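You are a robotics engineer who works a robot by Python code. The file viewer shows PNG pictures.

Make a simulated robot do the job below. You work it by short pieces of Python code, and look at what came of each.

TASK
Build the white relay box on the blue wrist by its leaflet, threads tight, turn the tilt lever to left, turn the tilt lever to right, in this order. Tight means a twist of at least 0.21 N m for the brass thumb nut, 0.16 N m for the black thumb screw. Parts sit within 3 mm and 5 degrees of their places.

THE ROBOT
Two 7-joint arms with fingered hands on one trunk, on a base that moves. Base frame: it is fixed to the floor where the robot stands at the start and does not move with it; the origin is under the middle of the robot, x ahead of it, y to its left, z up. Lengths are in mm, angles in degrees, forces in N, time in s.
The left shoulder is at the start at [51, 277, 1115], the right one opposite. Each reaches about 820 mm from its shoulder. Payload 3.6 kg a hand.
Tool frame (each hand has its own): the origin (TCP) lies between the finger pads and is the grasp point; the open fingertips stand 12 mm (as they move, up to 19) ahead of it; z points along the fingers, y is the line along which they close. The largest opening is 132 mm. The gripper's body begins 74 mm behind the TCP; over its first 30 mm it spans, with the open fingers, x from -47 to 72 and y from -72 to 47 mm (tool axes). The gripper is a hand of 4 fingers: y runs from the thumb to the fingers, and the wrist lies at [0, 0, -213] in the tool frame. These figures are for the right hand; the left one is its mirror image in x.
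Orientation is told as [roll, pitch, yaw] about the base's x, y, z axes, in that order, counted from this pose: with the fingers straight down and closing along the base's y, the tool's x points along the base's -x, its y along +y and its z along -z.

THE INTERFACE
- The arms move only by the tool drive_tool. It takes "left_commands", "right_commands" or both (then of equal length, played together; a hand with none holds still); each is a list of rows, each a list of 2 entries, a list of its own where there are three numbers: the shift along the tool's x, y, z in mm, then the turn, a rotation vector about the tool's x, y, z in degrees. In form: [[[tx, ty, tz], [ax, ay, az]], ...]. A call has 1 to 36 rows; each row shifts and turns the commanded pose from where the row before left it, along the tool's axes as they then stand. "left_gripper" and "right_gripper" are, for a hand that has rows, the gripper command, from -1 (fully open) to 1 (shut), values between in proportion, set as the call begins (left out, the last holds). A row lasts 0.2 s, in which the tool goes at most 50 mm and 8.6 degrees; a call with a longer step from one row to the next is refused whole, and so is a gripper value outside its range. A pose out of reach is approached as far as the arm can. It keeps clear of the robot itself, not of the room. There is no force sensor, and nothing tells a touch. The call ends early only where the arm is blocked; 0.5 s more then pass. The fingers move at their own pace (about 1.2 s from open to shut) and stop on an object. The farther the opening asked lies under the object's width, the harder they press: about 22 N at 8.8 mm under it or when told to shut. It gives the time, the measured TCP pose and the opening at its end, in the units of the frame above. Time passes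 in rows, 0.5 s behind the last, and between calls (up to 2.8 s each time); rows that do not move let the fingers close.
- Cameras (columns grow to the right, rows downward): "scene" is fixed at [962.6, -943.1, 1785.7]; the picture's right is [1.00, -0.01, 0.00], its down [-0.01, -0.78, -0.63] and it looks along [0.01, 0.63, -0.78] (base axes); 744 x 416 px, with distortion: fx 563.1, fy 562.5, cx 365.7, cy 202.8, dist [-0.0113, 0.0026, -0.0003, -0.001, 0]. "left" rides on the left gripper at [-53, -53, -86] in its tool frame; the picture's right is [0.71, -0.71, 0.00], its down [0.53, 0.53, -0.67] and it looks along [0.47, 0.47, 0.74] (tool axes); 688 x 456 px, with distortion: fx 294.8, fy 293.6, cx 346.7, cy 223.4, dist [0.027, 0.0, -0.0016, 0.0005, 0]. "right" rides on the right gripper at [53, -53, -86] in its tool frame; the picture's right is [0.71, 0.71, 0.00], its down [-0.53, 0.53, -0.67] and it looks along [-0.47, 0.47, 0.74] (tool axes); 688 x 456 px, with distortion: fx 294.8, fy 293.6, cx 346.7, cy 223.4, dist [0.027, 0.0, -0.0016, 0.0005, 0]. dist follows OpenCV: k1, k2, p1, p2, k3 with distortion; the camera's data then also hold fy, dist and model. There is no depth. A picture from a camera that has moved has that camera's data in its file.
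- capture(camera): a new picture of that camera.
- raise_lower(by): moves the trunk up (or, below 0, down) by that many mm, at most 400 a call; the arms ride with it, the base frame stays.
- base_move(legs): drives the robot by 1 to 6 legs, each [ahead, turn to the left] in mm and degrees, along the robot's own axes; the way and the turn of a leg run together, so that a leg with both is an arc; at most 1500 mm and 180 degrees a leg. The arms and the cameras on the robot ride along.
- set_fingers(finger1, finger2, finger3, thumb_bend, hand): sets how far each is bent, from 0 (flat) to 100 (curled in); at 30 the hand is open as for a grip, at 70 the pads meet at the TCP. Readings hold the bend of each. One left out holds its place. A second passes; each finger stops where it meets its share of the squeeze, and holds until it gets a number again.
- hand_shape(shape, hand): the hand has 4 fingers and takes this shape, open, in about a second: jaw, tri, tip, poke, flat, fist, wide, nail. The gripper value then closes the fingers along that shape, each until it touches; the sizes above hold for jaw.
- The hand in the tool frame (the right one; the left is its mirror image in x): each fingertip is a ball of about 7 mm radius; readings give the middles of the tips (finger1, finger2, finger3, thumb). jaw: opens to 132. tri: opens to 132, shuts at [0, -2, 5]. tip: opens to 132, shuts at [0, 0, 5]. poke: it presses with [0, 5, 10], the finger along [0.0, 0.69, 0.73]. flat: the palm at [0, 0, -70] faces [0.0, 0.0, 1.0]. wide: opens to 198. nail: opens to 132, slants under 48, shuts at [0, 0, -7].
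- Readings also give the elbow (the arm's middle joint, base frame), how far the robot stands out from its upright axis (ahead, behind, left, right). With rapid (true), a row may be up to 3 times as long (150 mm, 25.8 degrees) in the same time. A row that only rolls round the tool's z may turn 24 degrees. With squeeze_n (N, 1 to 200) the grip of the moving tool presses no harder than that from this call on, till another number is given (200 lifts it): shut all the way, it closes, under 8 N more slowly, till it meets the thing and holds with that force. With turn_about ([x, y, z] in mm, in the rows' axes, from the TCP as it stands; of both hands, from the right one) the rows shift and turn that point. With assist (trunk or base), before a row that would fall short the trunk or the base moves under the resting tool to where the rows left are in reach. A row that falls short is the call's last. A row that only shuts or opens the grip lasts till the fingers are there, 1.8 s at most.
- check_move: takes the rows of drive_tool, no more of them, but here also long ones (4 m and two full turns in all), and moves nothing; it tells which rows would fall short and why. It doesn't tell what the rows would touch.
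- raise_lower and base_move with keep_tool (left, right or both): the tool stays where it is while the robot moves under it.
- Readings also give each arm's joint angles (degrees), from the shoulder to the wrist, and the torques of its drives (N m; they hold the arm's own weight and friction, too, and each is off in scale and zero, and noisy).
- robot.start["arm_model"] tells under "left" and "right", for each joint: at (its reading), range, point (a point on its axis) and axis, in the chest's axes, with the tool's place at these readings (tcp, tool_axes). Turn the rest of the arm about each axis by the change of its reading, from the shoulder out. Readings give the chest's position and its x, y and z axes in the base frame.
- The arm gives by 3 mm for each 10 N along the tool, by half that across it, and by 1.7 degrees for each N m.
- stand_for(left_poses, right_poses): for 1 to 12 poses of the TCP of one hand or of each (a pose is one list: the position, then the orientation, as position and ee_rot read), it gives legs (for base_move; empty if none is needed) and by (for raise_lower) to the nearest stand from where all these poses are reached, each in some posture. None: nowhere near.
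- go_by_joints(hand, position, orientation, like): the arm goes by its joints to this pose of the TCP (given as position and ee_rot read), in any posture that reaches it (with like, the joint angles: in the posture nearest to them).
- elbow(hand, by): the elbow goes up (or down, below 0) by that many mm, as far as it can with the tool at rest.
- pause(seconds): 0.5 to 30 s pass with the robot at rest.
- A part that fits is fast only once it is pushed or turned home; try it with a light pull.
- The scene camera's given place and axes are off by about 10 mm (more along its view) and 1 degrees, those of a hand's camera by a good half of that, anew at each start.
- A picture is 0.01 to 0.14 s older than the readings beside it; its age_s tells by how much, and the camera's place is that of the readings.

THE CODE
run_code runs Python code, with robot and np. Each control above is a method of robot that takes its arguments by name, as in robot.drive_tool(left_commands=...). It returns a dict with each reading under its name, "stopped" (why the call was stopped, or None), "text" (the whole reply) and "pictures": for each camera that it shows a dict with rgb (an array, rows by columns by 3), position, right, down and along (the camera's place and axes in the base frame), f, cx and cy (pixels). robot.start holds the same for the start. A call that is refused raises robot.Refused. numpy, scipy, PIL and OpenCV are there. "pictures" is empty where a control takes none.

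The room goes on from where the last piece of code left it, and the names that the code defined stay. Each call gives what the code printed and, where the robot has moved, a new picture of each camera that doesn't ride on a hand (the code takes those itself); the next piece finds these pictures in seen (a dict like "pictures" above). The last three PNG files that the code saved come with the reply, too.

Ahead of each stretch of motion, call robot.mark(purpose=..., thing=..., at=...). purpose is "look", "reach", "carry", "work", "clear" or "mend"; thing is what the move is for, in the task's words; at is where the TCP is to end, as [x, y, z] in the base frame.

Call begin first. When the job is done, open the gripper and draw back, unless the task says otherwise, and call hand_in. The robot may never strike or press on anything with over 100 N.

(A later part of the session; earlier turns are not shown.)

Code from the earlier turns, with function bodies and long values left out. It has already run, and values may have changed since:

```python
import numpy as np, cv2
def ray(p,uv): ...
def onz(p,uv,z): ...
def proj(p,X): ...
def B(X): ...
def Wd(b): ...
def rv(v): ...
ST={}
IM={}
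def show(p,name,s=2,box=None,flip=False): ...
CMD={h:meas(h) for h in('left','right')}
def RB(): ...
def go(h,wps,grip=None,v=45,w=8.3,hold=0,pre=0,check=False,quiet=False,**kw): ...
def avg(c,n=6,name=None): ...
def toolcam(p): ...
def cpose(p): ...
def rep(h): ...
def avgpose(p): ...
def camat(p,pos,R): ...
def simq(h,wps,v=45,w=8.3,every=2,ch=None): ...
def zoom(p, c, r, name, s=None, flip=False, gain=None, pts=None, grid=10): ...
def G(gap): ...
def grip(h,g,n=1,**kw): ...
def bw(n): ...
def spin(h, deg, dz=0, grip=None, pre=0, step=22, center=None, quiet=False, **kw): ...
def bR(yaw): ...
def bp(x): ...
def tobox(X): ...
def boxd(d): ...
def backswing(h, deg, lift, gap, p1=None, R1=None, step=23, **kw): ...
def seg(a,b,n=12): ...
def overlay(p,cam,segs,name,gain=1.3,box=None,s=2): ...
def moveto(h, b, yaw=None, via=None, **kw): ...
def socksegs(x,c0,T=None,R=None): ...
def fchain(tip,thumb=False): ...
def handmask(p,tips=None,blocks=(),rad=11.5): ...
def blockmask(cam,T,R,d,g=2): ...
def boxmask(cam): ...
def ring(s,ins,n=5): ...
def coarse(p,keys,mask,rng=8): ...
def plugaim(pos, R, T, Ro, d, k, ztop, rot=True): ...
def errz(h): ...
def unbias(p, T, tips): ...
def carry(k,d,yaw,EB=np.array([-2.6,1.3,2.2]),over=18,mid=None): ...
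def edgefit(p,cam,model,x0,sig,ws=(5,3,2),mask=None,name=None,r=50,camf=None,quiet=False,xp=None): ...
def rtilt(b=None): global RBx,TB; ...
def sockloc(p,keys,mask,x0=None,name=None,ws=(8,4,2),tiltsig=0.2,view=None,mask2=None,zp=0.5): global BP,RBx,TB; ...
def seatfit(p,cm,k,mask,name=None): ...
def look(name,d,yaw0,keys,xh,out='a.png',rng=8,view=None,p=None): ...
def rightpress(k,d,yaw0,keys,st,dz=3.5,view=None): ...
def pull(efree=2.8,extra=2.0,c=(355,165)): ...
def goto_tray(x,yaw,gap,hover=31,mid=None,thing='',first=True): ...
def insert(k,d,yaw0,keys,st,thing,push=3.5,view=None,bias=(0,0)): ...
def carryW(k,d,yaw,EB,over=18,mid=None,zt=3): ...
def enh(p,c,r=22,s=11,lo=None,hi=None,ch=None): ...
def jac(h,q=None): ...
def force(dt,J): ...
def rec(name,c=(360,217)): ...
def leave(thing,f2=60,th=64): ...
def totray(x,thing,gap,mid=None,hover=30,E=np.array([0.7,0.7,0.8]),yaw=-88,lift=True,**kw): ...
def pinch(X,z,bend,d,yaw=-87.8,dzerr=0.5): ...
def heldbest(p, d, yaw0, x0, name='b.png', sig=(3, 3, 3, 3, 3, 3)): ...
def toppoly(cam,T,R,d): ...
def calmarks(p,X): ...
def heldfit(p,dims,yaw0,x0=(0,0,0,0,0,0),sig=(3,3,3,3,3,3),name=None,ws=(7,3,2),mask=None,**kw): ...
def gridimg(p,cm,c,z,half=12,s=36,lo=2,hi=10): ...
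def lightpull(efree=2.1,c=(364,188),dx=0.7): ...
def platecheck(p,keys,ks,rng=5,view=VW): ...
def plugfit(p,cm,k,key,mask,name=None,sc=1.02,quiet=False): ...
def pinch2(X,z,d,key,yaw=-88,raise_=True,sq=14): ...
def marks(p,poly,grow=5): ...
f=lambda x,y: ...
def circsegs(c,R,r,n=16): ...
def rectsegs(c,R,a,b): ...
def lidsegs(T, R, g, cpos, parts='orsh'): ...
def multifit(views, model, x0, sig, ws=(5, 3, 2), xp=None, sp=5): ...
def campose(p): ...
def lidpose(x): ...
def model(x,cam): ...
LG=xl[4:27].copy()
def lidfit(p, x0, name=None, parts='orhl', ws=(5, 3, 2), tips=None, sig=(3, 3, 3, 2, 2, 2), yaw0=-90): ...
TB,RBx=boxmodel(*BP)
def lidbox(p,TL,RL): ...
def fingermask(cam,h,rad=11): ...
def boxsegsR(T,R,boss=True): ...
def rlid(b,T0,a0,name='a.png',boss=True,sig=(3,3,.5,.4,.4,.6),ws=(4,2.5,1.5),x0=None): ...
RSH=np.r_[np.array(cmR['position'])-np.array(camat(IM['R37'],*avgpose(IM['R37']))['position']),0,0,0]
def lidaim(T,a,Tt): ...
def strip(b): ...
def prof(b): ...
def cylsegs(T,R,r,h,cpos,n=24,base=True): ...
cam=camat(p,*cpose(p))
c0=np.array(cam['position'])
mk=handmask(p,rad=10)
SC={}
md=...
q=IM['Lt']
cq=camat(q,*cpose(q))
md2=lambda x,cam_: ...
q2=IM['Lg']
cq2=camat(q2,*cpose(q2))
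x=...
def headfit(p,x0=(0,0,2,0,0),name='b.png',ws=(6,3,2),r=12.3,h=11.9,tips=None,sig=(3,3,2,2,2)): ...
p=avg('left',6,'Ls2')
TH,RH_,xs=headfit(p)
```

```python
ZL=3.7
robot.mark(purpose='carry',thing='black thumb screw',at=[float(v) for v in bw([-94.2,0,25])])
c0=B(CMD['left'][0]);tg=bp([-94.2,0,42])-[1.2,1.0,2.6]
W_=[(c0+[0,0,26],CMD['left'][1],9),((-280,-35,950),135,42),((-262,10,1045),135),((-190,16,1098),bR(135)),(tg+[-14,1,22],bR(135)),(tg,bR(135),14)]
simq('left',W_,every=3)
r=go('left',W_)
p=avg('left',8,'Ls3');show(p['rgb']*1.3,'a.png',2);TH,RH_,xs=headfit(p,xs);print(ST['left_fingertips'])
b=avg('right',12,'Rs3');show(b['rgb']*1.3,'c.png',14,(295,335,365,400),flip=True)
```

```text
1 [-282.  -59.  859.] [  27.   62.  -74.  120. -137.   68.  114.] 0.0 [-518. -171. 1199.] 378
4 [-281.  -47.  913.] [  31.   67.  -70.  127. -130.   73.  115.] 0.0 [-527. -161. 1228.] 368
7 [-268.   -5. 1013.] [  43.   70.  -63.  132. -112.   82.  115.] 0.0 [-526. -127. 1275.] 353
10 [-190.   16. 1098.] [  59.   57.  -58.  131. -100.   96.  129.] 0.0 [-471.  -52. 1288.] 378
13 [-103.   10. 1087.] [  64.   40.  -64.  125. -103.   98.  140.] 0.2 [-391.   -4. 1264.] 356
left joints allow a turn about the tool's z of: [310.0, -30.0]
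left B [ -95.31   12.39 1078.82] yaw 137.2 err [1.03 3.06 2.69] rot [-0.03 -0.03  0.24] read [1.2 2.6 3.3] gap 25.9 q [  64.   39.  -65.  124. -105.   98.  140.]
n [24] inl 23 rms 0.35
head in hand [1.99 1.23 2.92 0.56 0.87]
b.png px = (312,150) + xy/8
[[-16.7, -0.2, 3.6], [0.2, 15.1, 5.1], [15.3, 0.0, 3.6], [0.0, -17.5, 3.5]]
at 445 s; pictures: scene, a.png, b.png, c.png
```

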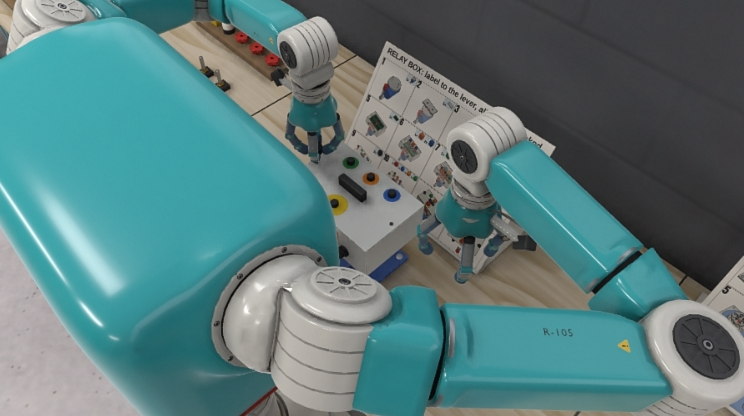

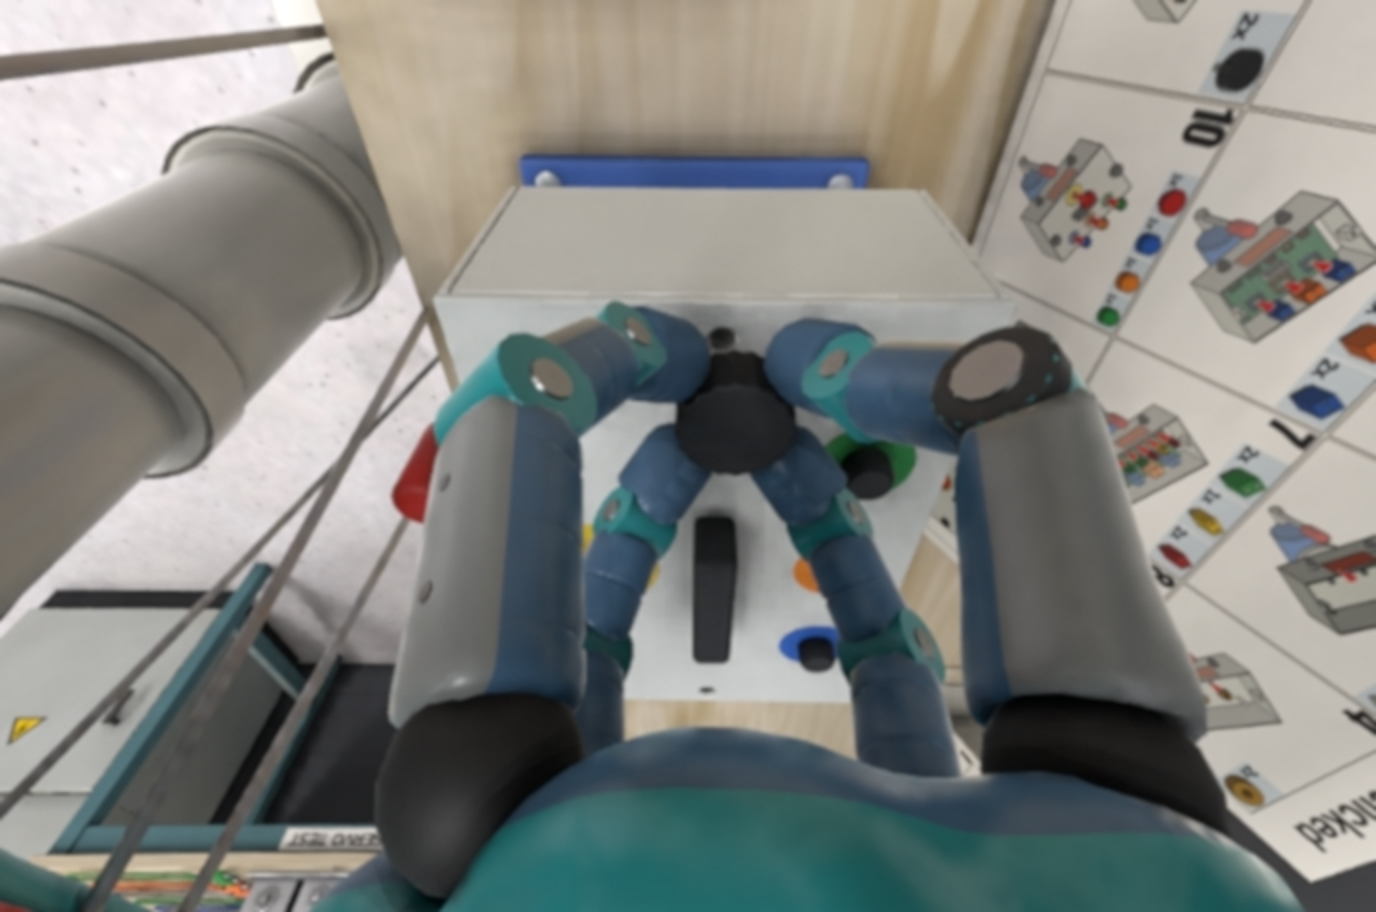

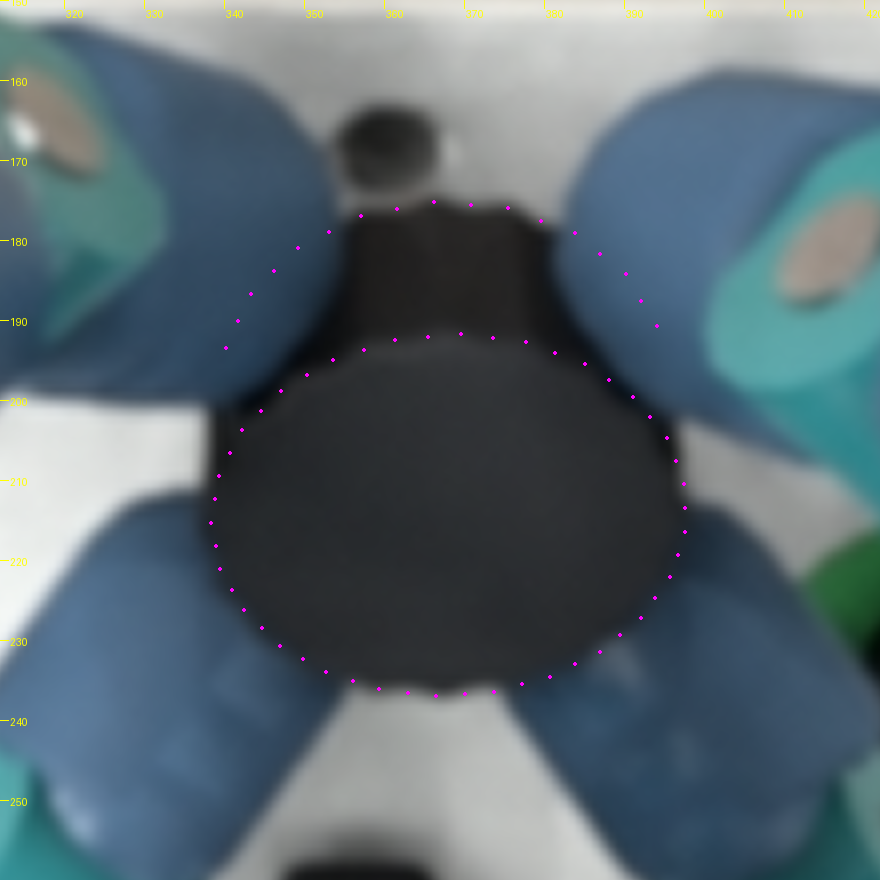

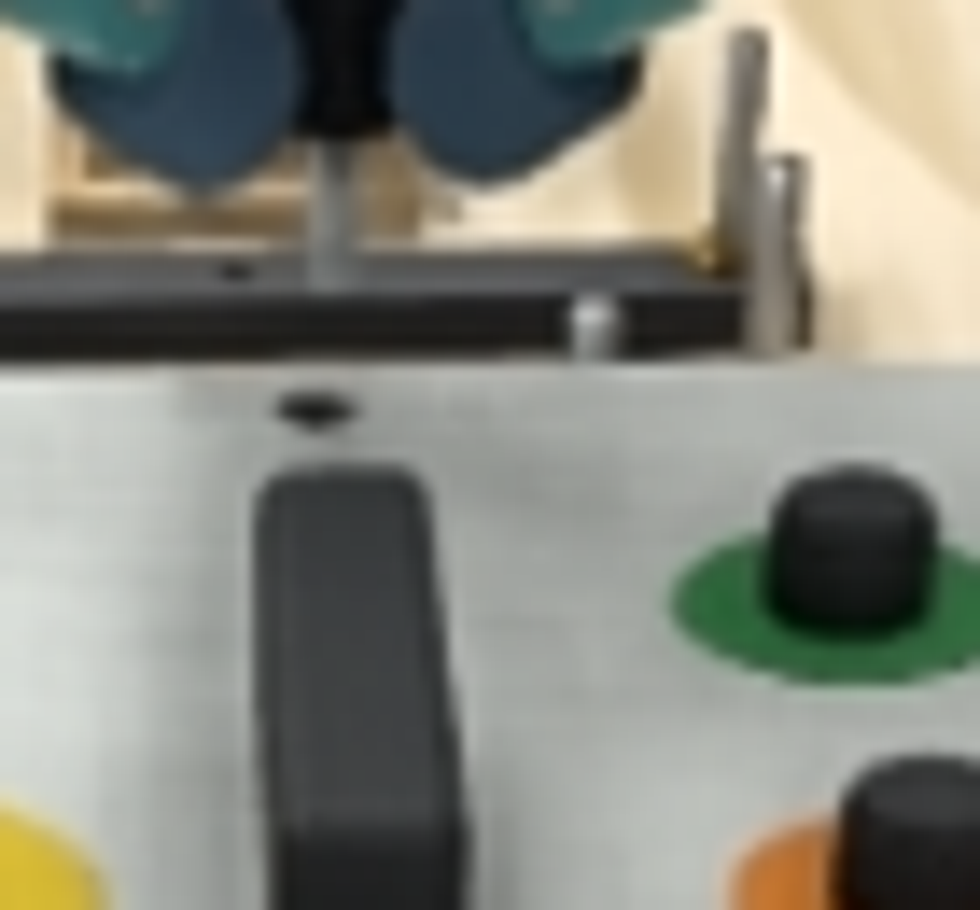

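```python
LP=np.array([-0.5,0,ZL])
def lidintool(p,name=None,parts='orhl',ws=(6,3,2),blocks=(),sig=(3,3,1.0,.3,.3,.4),extra=None,view=(200,100,540,370)):
    pos,R=avgpose(p);tc=toolcam(p);c0=np.array(tc['position']);T0=R.T@(bw(LP)-pos);R0_=R.T@RBx
    pose=lambda x:(T0+R0_@x[:3],R0_@rv(np.radians(x[3:6])));md=lambda x,cam:lidsegs(*pose(x),LG,c0,parts)
    mk=handmask(p,blocks=blocks)
    if extra is not None:mk=mk|extra
    x=multifit([(p,lambda x:tc,mk)],md,np.zeros(6),sig,ws,sp=4);T,Rl=pose(x);print('lid shift',x.round(2),'hand in lid',(-Rl.T@T).round(2))
    if name:
        q=dict(p);q['rgb']=np.asarray(p['rgb'])*np.where(mk,0.7,1)[...,None];overlay(q,tc,[seg(a,b,5) for a,b in md(x,tc)],name,gain=1.4,box=view,s=3)
    return T,Rl
def cylmask(p,T,R,r,h):
    tc=toolcam(p);P=np.array([T+R@[r*np.cos(t),r*np.sin(t),z] for t in np.linspace(0,6.28,20) for z in(0,-h)]);m=np.zeros((456,688),np.uint8)
    cv2.fillConvexPoly(m,cv2.convexHull(proj(tc,P).round().astype(np.int32)),1);return cv2.dilate(m,np.ones((3,3),np.uint8))>0
Tl,Rl=lidintool(p,'a.png',extra=cylmask(p,TH,RH_,12.3,12))
c=np.array(toolcam(p)['position']);TH0=np.array([1.3,0.75,1.7])
for k in(1,.98,.96):
    Tk=c+(TH0-c)*k;print(k,Tk.round(2),'head top in lid',(Rl.T@(Tk-Tl)).round(2))
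# right camera
def rcam(b):
    P=avgpose(b);cf=lambda x:camat(b,P[0]+x[:3],rv(np.radians(x[3:6]))@P[1]);mk=handmask(b)|fingermask(cf(np.zeros(6)),'left')
    md=lambda x,cam:lidsegs(bw(LP),RBx,LG,None,'orl')
    x=multifit([(b,cf,mk)],md,RSH,[1.5,1.5,.7,.2,.2,.2],(4,2.5,1.5),sp=3);print('right shift',x.round(2));return cf(x)
cR=rcam(b);g=lambda x,y:(365-x/14-.5,400-y/14-.5)
def onx(cam,uv,x):
    o,d=ray(cam,uv);o=tobox(o);d=RBx.T@d;return o+d*(x-o[0])/d[0]
print('hole',tobox(onz(cR,g(315,410),bw(LP)[2]))-LP)
print('head bottom near edge',onx(cR,g(338,138),-94.5+12)-LP,'tip near edge',onx(cR,g(333,290),-94.5+2.3)-LP,'shank top',onx(cR,g(331,150),-94.5)-LP)
```

```text
n [96] inl 91 rms 0.30
lid shift [ 1.46  0.37  0.48  0.25 -0.    0.01] hand in lid [-95.26   1.88  37.91]
1 [1.3  0.75 1.7 ] head top in lid [-93.81   2.26  36.21]
0.98 [ 0.07 -0.25 -0.15] head top in lid [-95.38   2.1   38.05]
0.96 [-1.16 -1.25 -1.99] head top in lid [-96.96   1.94  39.9 ]
n [173] inl 173 rms 0.25
right shift [ 0.5   2.39  0.32 -0.08  0.01  0.05]
hole [-93.9   -0.07   0.16]
head bottom near edge [-82.     1.36  27.  ] tip near edge [-91.7    1.41  11.3 ] shank top [-94.     1.21  22.  ]
at 445 s; pictures: a.png
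```

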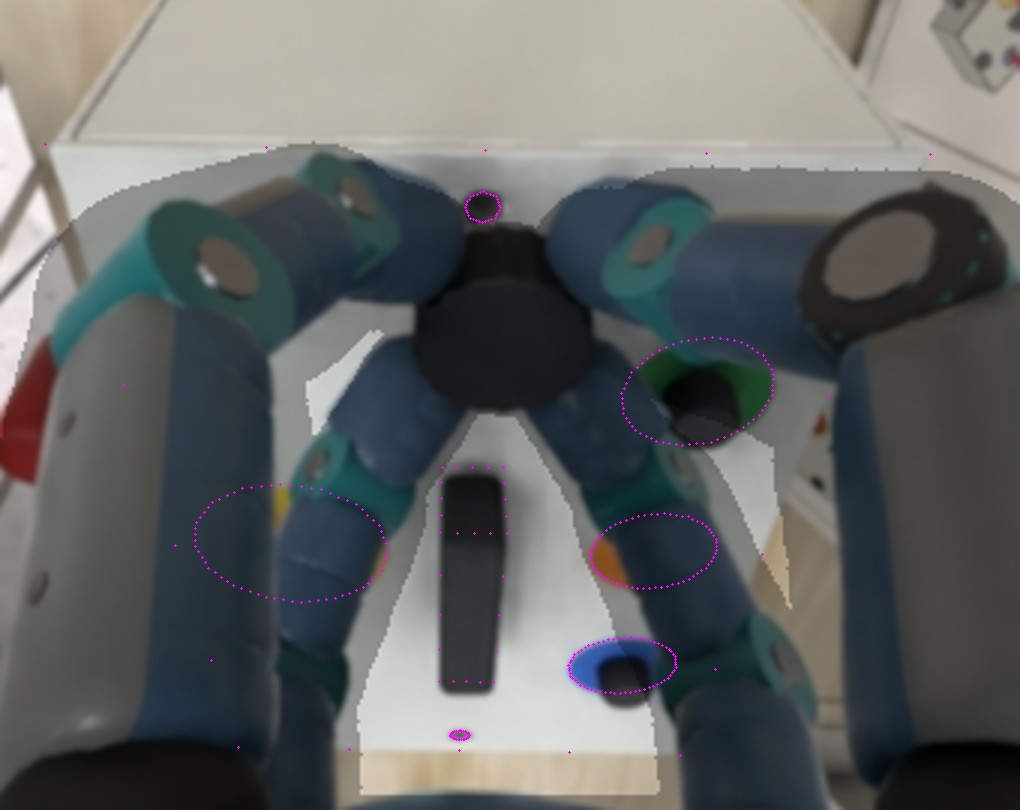

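```python
c0=B(CMD['left'][0]);r=go('left',[(c0+boxd([1.2,-1.9,-8.0]),None,4.5)])
p=avg('left',8,'Ls4');TH,RH_,xs=headfit(p,[1.3,.75,1.7,0,0],name=None);Tl,Rl=lidintool(p,'a.png',extra=cylmask(p,TH,RH_,12.3,12))
b=avg('right',12,'Rs4');cR=rcam(b);show(b['rgb']*1.3,'c.png',14,(295,335,365,400),flip=True)
```

```text
left joints allow a turn about the tool's z of: [310.0, -30.0]
left B [ -94.65   10.05 1069.72] yaw 137.1 err [0.41 2.59 1.58] rot [-0.07 -0.1   0.18] read [1.  2.3 2.4] gap 25.9 q [  63.   38.  -66.  124. -106.   97.  140.]
n [23] inl 22 rms 0.39
head in hand [1.61 0.94 2.37 0.39 0.25]
n [86] inl 80 rms 0.27
lid shift [0.13 0.02 0.5  0.15 0.13 0.09] hand in lid [-93.42  -0.09  28.57]
n [176] inl 176 rms 0.27
right shift [ 0.24  2.57  0.37 -0.11  0.01  0.09]
at 446 s; pictures: scene, a.png, c.png
```

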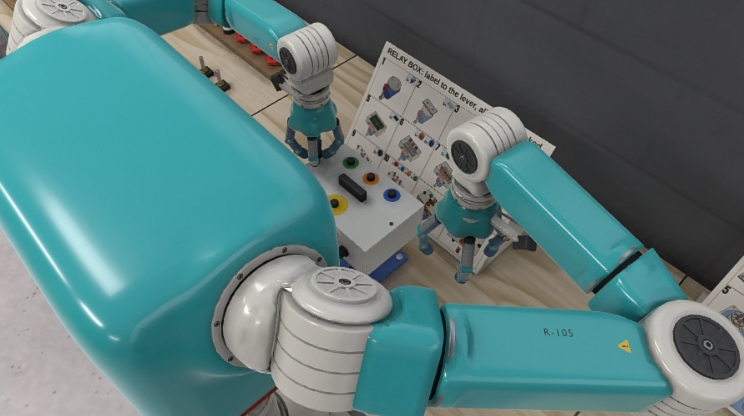

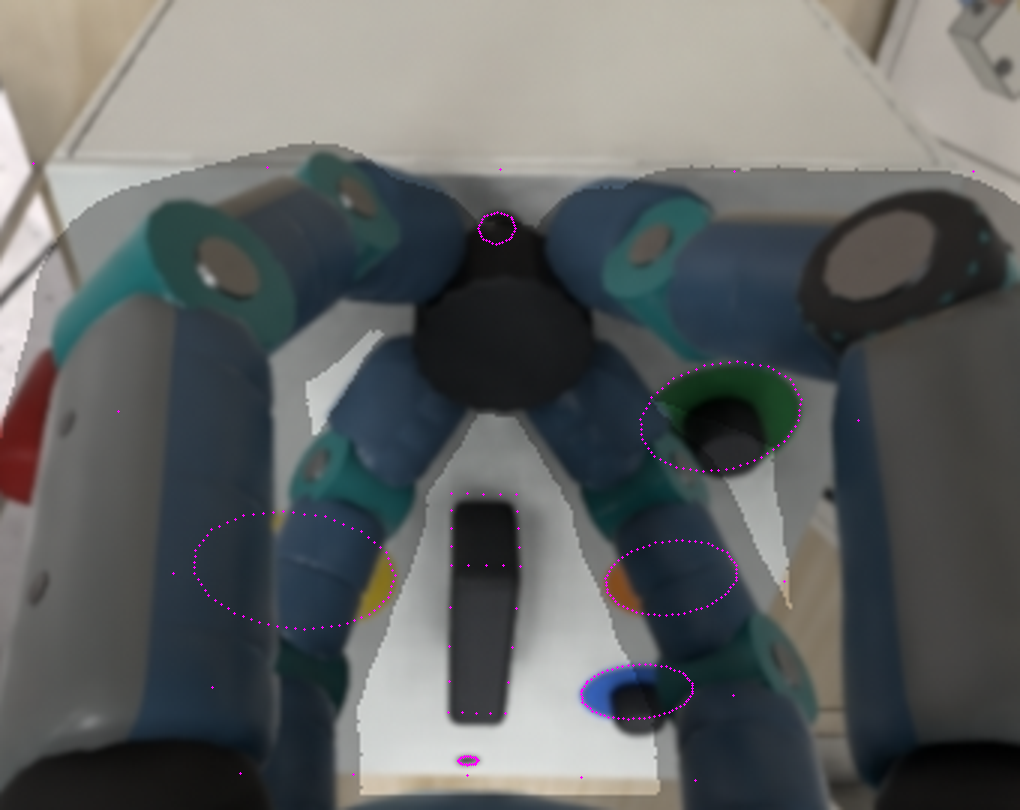

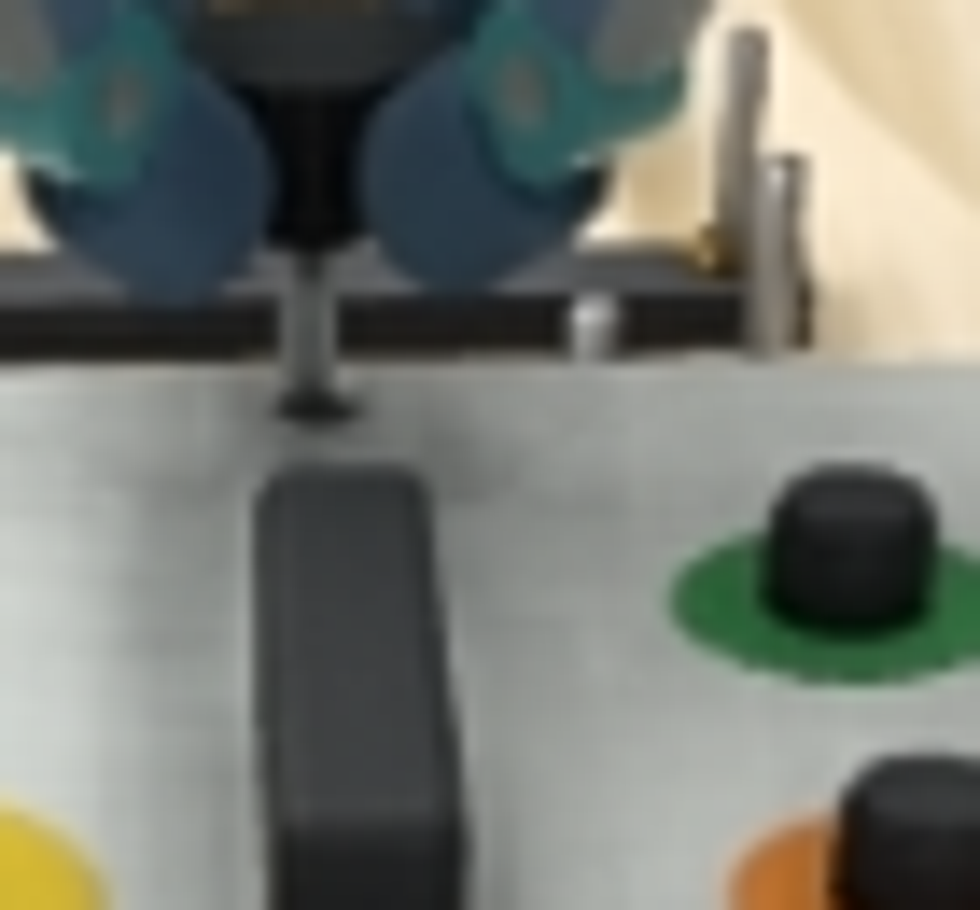

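```python
t0=np.array(ST['left_joint torques']);e0=errz('left');c0=B(CMD['left'][0])
r=go('left',[(c0+boxd([0,0.3,-9.5]),None,3.2)]);print('err',errz('left')-e0,'force',force(np.array(ST['left_joint torques'])-t0,jac('left')).round(1))
p=avg('left',8,'Ls5');TH,RH_,xs=headfit(p,[1.3,.75,1.7,0,0]);Tl,Rl=lidintool(p,None,extra=cylmask(p,TH,RH_,12.3,12))
b=avg('right',12,'Rs5');show(b['rgb']*1.3,'c.png',14,(295,335,365,400),flip=True)
```

```text
left joints allow a turn about the tool's z of: [320.0, -40.0]
left B [ -94.63    9.51 1061.06] yaw 137.1 err [0.43 1.75 2.42] rot [ 0.02 -0.09  0.17] read [1.  1.7 2.3] gap 26.9 q [  62.   38.  -66.  124. -107.   97.  140.]
err 0.3719287628143775 force [-1.2 -1.  -0.6]
n [21] inl 19 rms 0.33
head in hand [1.49 0.81 1.79 0.09 0.77]
b.png px = (312,150) + xy/8
n [67] inl 65 rms 0.26
lid shift [ 1.19 -0.25 -0.31  0.09  0.16  0.2 ] hand in lid [-94.5   -0.22  20.67]
at 448 s; pictures: scene, b.png, c.png
```

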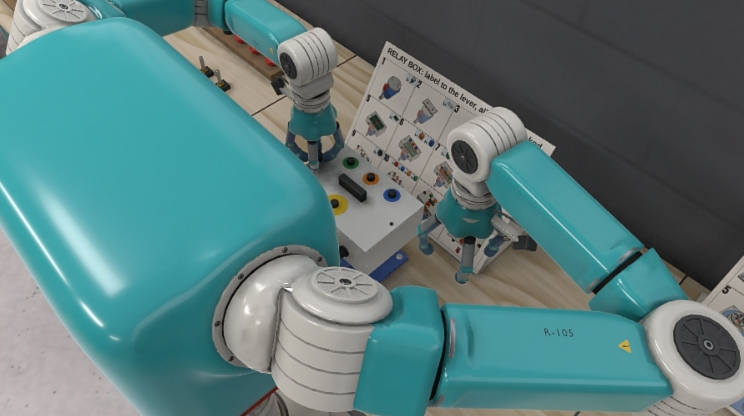

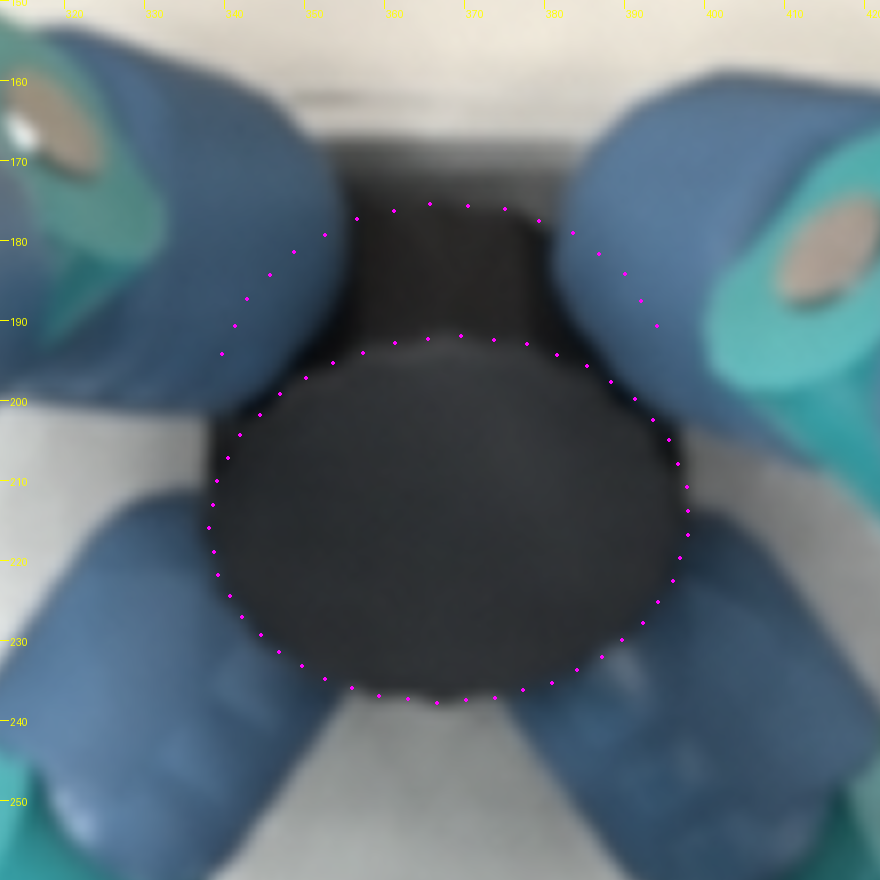

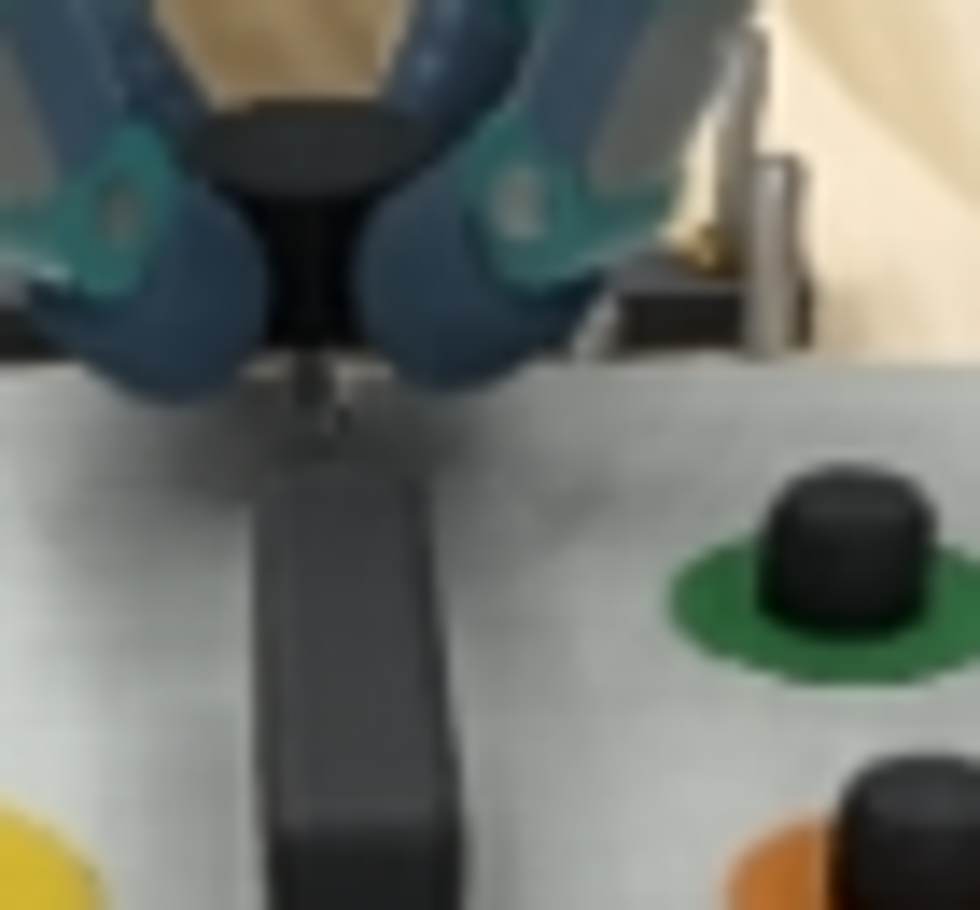

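```python
c0=B(CMD['left'][0])
r=go('left',[(c0+boxd([0,0.2,-5.0]),None,2.5)]);print('err',errz('left')-e0,'force',force(np.array(ST['left_joint torques'])-t0,jac('left')).round(1))
p=avg('left',8,'Ls6');TH,RH_,xs=headfit(p,[1.3,.75,1.7,0,0]);Tl,Rl=lidintool(p,None,extra=cylmask(p,TH,RH_,12.3,12))
b=avg('right',12,'Rs6');show(b['rgb']*1.5,'c.png',14,(295,335,365,400),flip=True)
```

```text
left joints allow a turn about the tool's z of: [310.0, -40.0]
left B [ -94.32   10.33 1056.47] yaw 137.1 err [0.73 2.36 2.83] rot [ 0.03 -0.13  0.18] read [1.9 2.3 4.2] gap 26.8 q [  62.   38.  -67.  123. -108.   96.  140.]
err 1.524379950343473 force [-1.7 -3.3 -1.5]
n [24] inl 22 rms 0.28
head in hand [1.74 1.07 2.   0.31 0.59]
b.png px = (312,150) + xy/8
n [55] inl 53 rms 0.25
lid shift [ 1.   -0.12  0.39  0.07  0.04  0.22] hand in lid [-93.93   0.48  15.58]
at 449 s; pictures: scene, b.png, c.png
```

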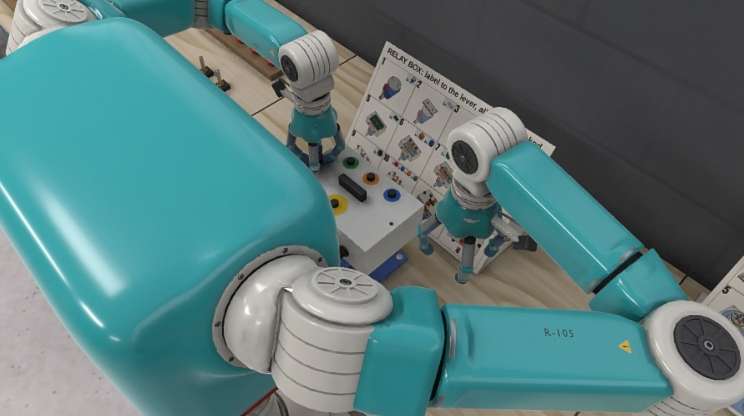

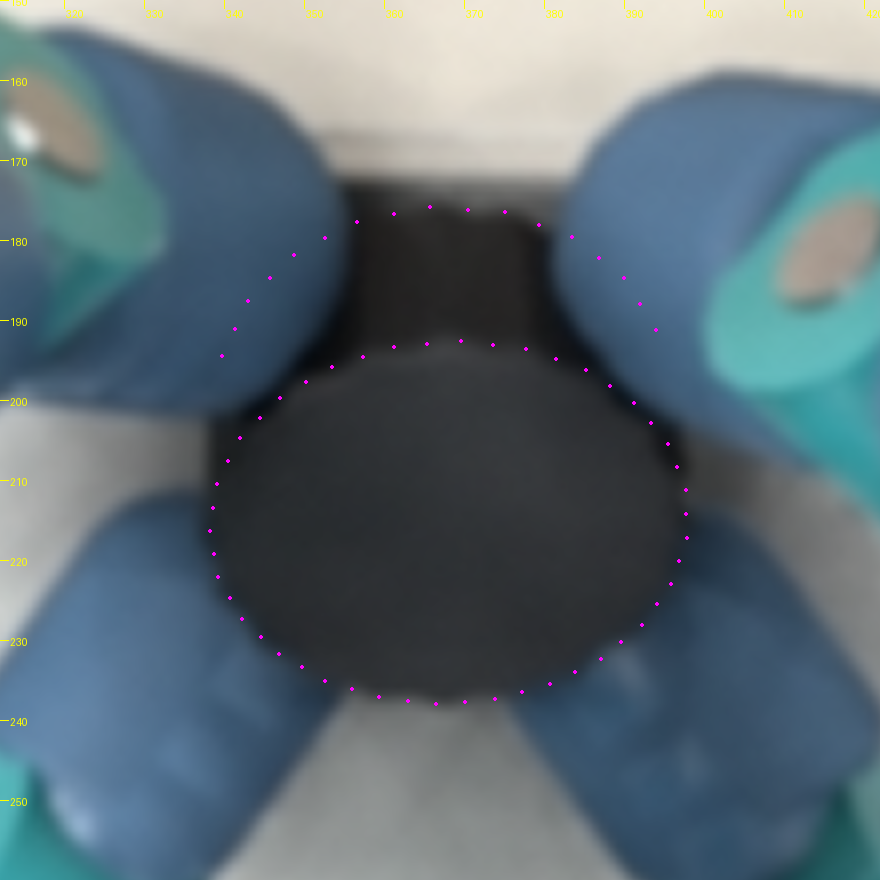

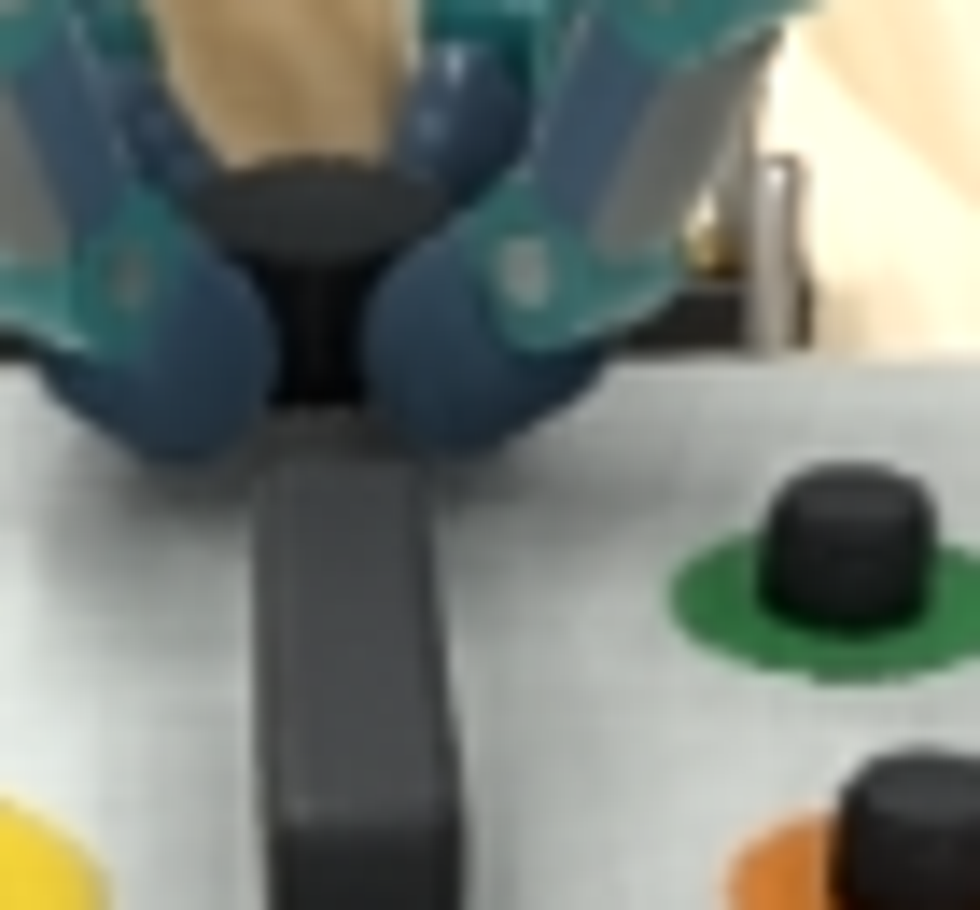

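```python
robot.mark(purpose='work',thing='black thumb screw',at=[float(v) for v in bw([-94.2,0,19])])
def sideview(name,out='c.png',box=(295,335,365,400),s=14,gain=1.5):
    b=avg('right',12,name);show(b['rgb']*gain,out,s,box,flip=True);return b
r=spin('left',-300,dz=-0.6,step=20)
p=avg('left',8,'Ls7');show(p['rgb']*1.5,'a.png',5,(280,130,460,290));print(ST['left_fingertips'])
b=sideview('Rs7')
```

```text
left joints allow a turn about the tool's z of: [10.0, -340.0]
left B [ -94.49   10.19 1056.1 ] yaw -163.1 err [0.56 2.22 3.07] rot [ 0.03 -0.32 -0.05] read [1.  3.  3.1] gap 26.4 q [  83.   43.  -89.  124.  -99.   74. -155.]
   torque [10.68, 2.99, 6.52, 1.92, 0.96, 0.16, -0.18] t 452.6
[[-16.7, -0.2, 3.6], [-0.3, 15.2, 3.5], [15.1, 0.0, 2.9], [0.0, -17.5, 3.5]]
at 453 s; pictures: scene, a.png, c.png
```

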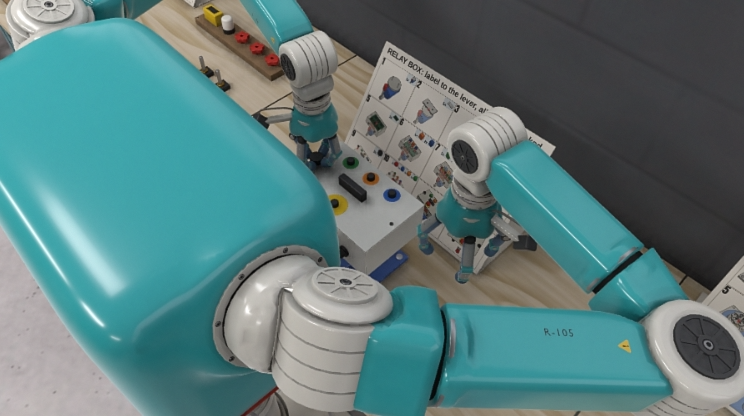

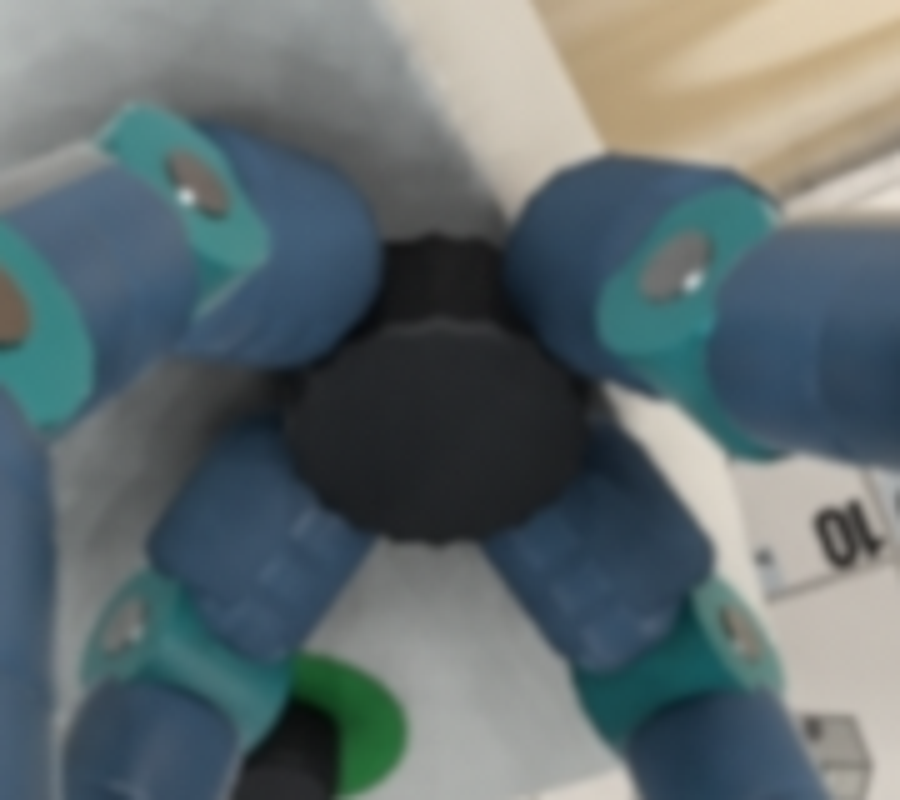

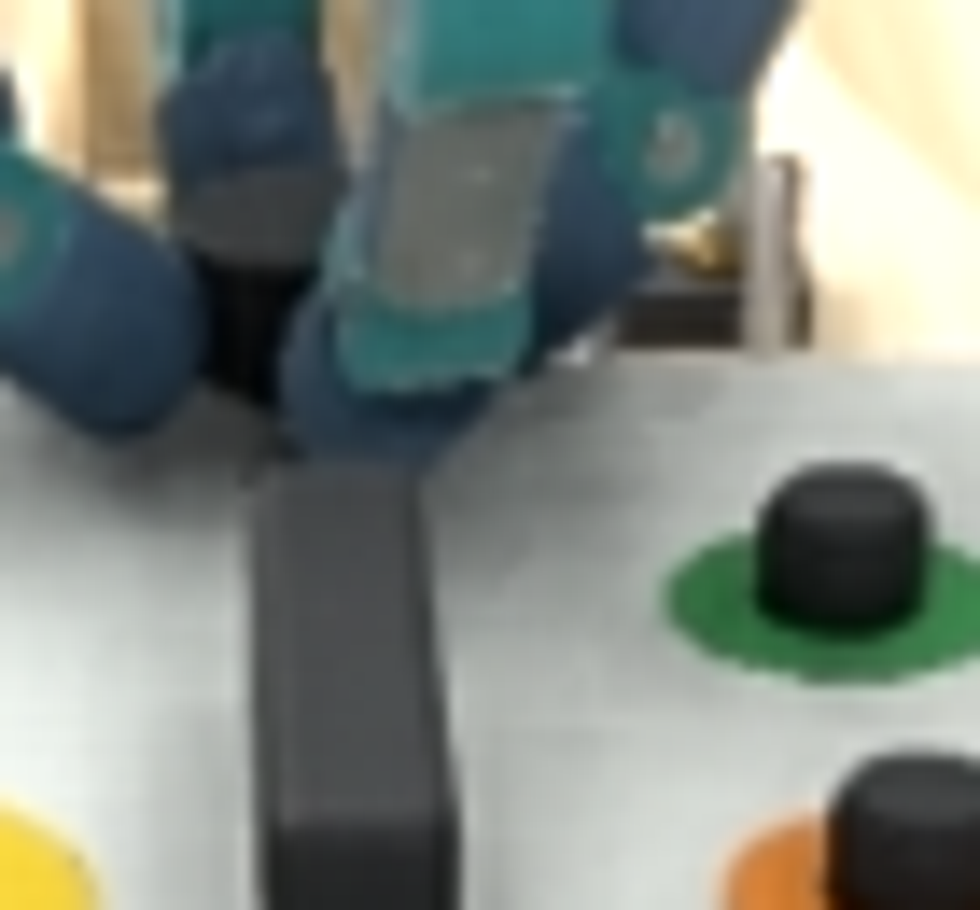

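```python
p0,R0_=CMD['left']
r=backswing('left',300,2.0,35,p1=p0+[0,0,2.5],rapid=True,step=23)
p=avg('left',8,'Ls8');show(p['rgb']*1.5,'a.png',5,(280,130,460,290));print(ST['left_fingertips'])
b=sideview('Rs8')
def headR(b,x0=(-94.2,0,15.5),name='b.png',sig=(.3,1,3),r=12.0):
    cR=rcam(b);c0=np.array(cR['position']);md=lambda x,cam:cylsegs(bw(LP+x[:3]),RBx,r,11.7,c0,n=12)
    mk=fingermask(cR,'left',rad=8)
    x=multifit([(b,lambda x:cR,mk)],md,x0,sig,(3,2,1.5),sp=2);print('head top in lid',x.round(2))
    c=proj(cR,bw(LP+x[:3]-[0,0,5]))[0];zoom(b,c,25,name,s=16,pts=np.concatenate([proj(cR,seg(a,b_,4)) for a,b_ in md(x,cR)]));return x
hx=headR(b)
```

```text
left joints allow a turn about the tool's z of: [310.0, -40.0]
left B [ -95.32    9.76 1059.13] yaw 137.3 err [-0.27  1.79  3.6 ] rot [ 0.1  -0.07  0.38] read [1.3 2.2 4.1] gap 35.7 q [  64.   39.  -69.  124. -107.   95.  141.]
   torque [10.07, 4.04, 7.74, 2.05, 0.11, 0.15, -0.1] t 456.7
[[-24.2, 0.3, 5.2], [0.3, 23.9, 5.0], [23.8, -0.4, 5.3], [0.0, -24.6, 5.2]]
n [161] inl 161 rms 0.24
right shift [-0.36  1.85  0.5  -0.07  0.07  0.1 ]
n [29] inl 29 rms 0.32
head top in lid [-94.2    0.04  16.17]
b.png px = (317,355) + xy/16
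at 457 s; pictures: scene, a.png, c.png, b.png
```

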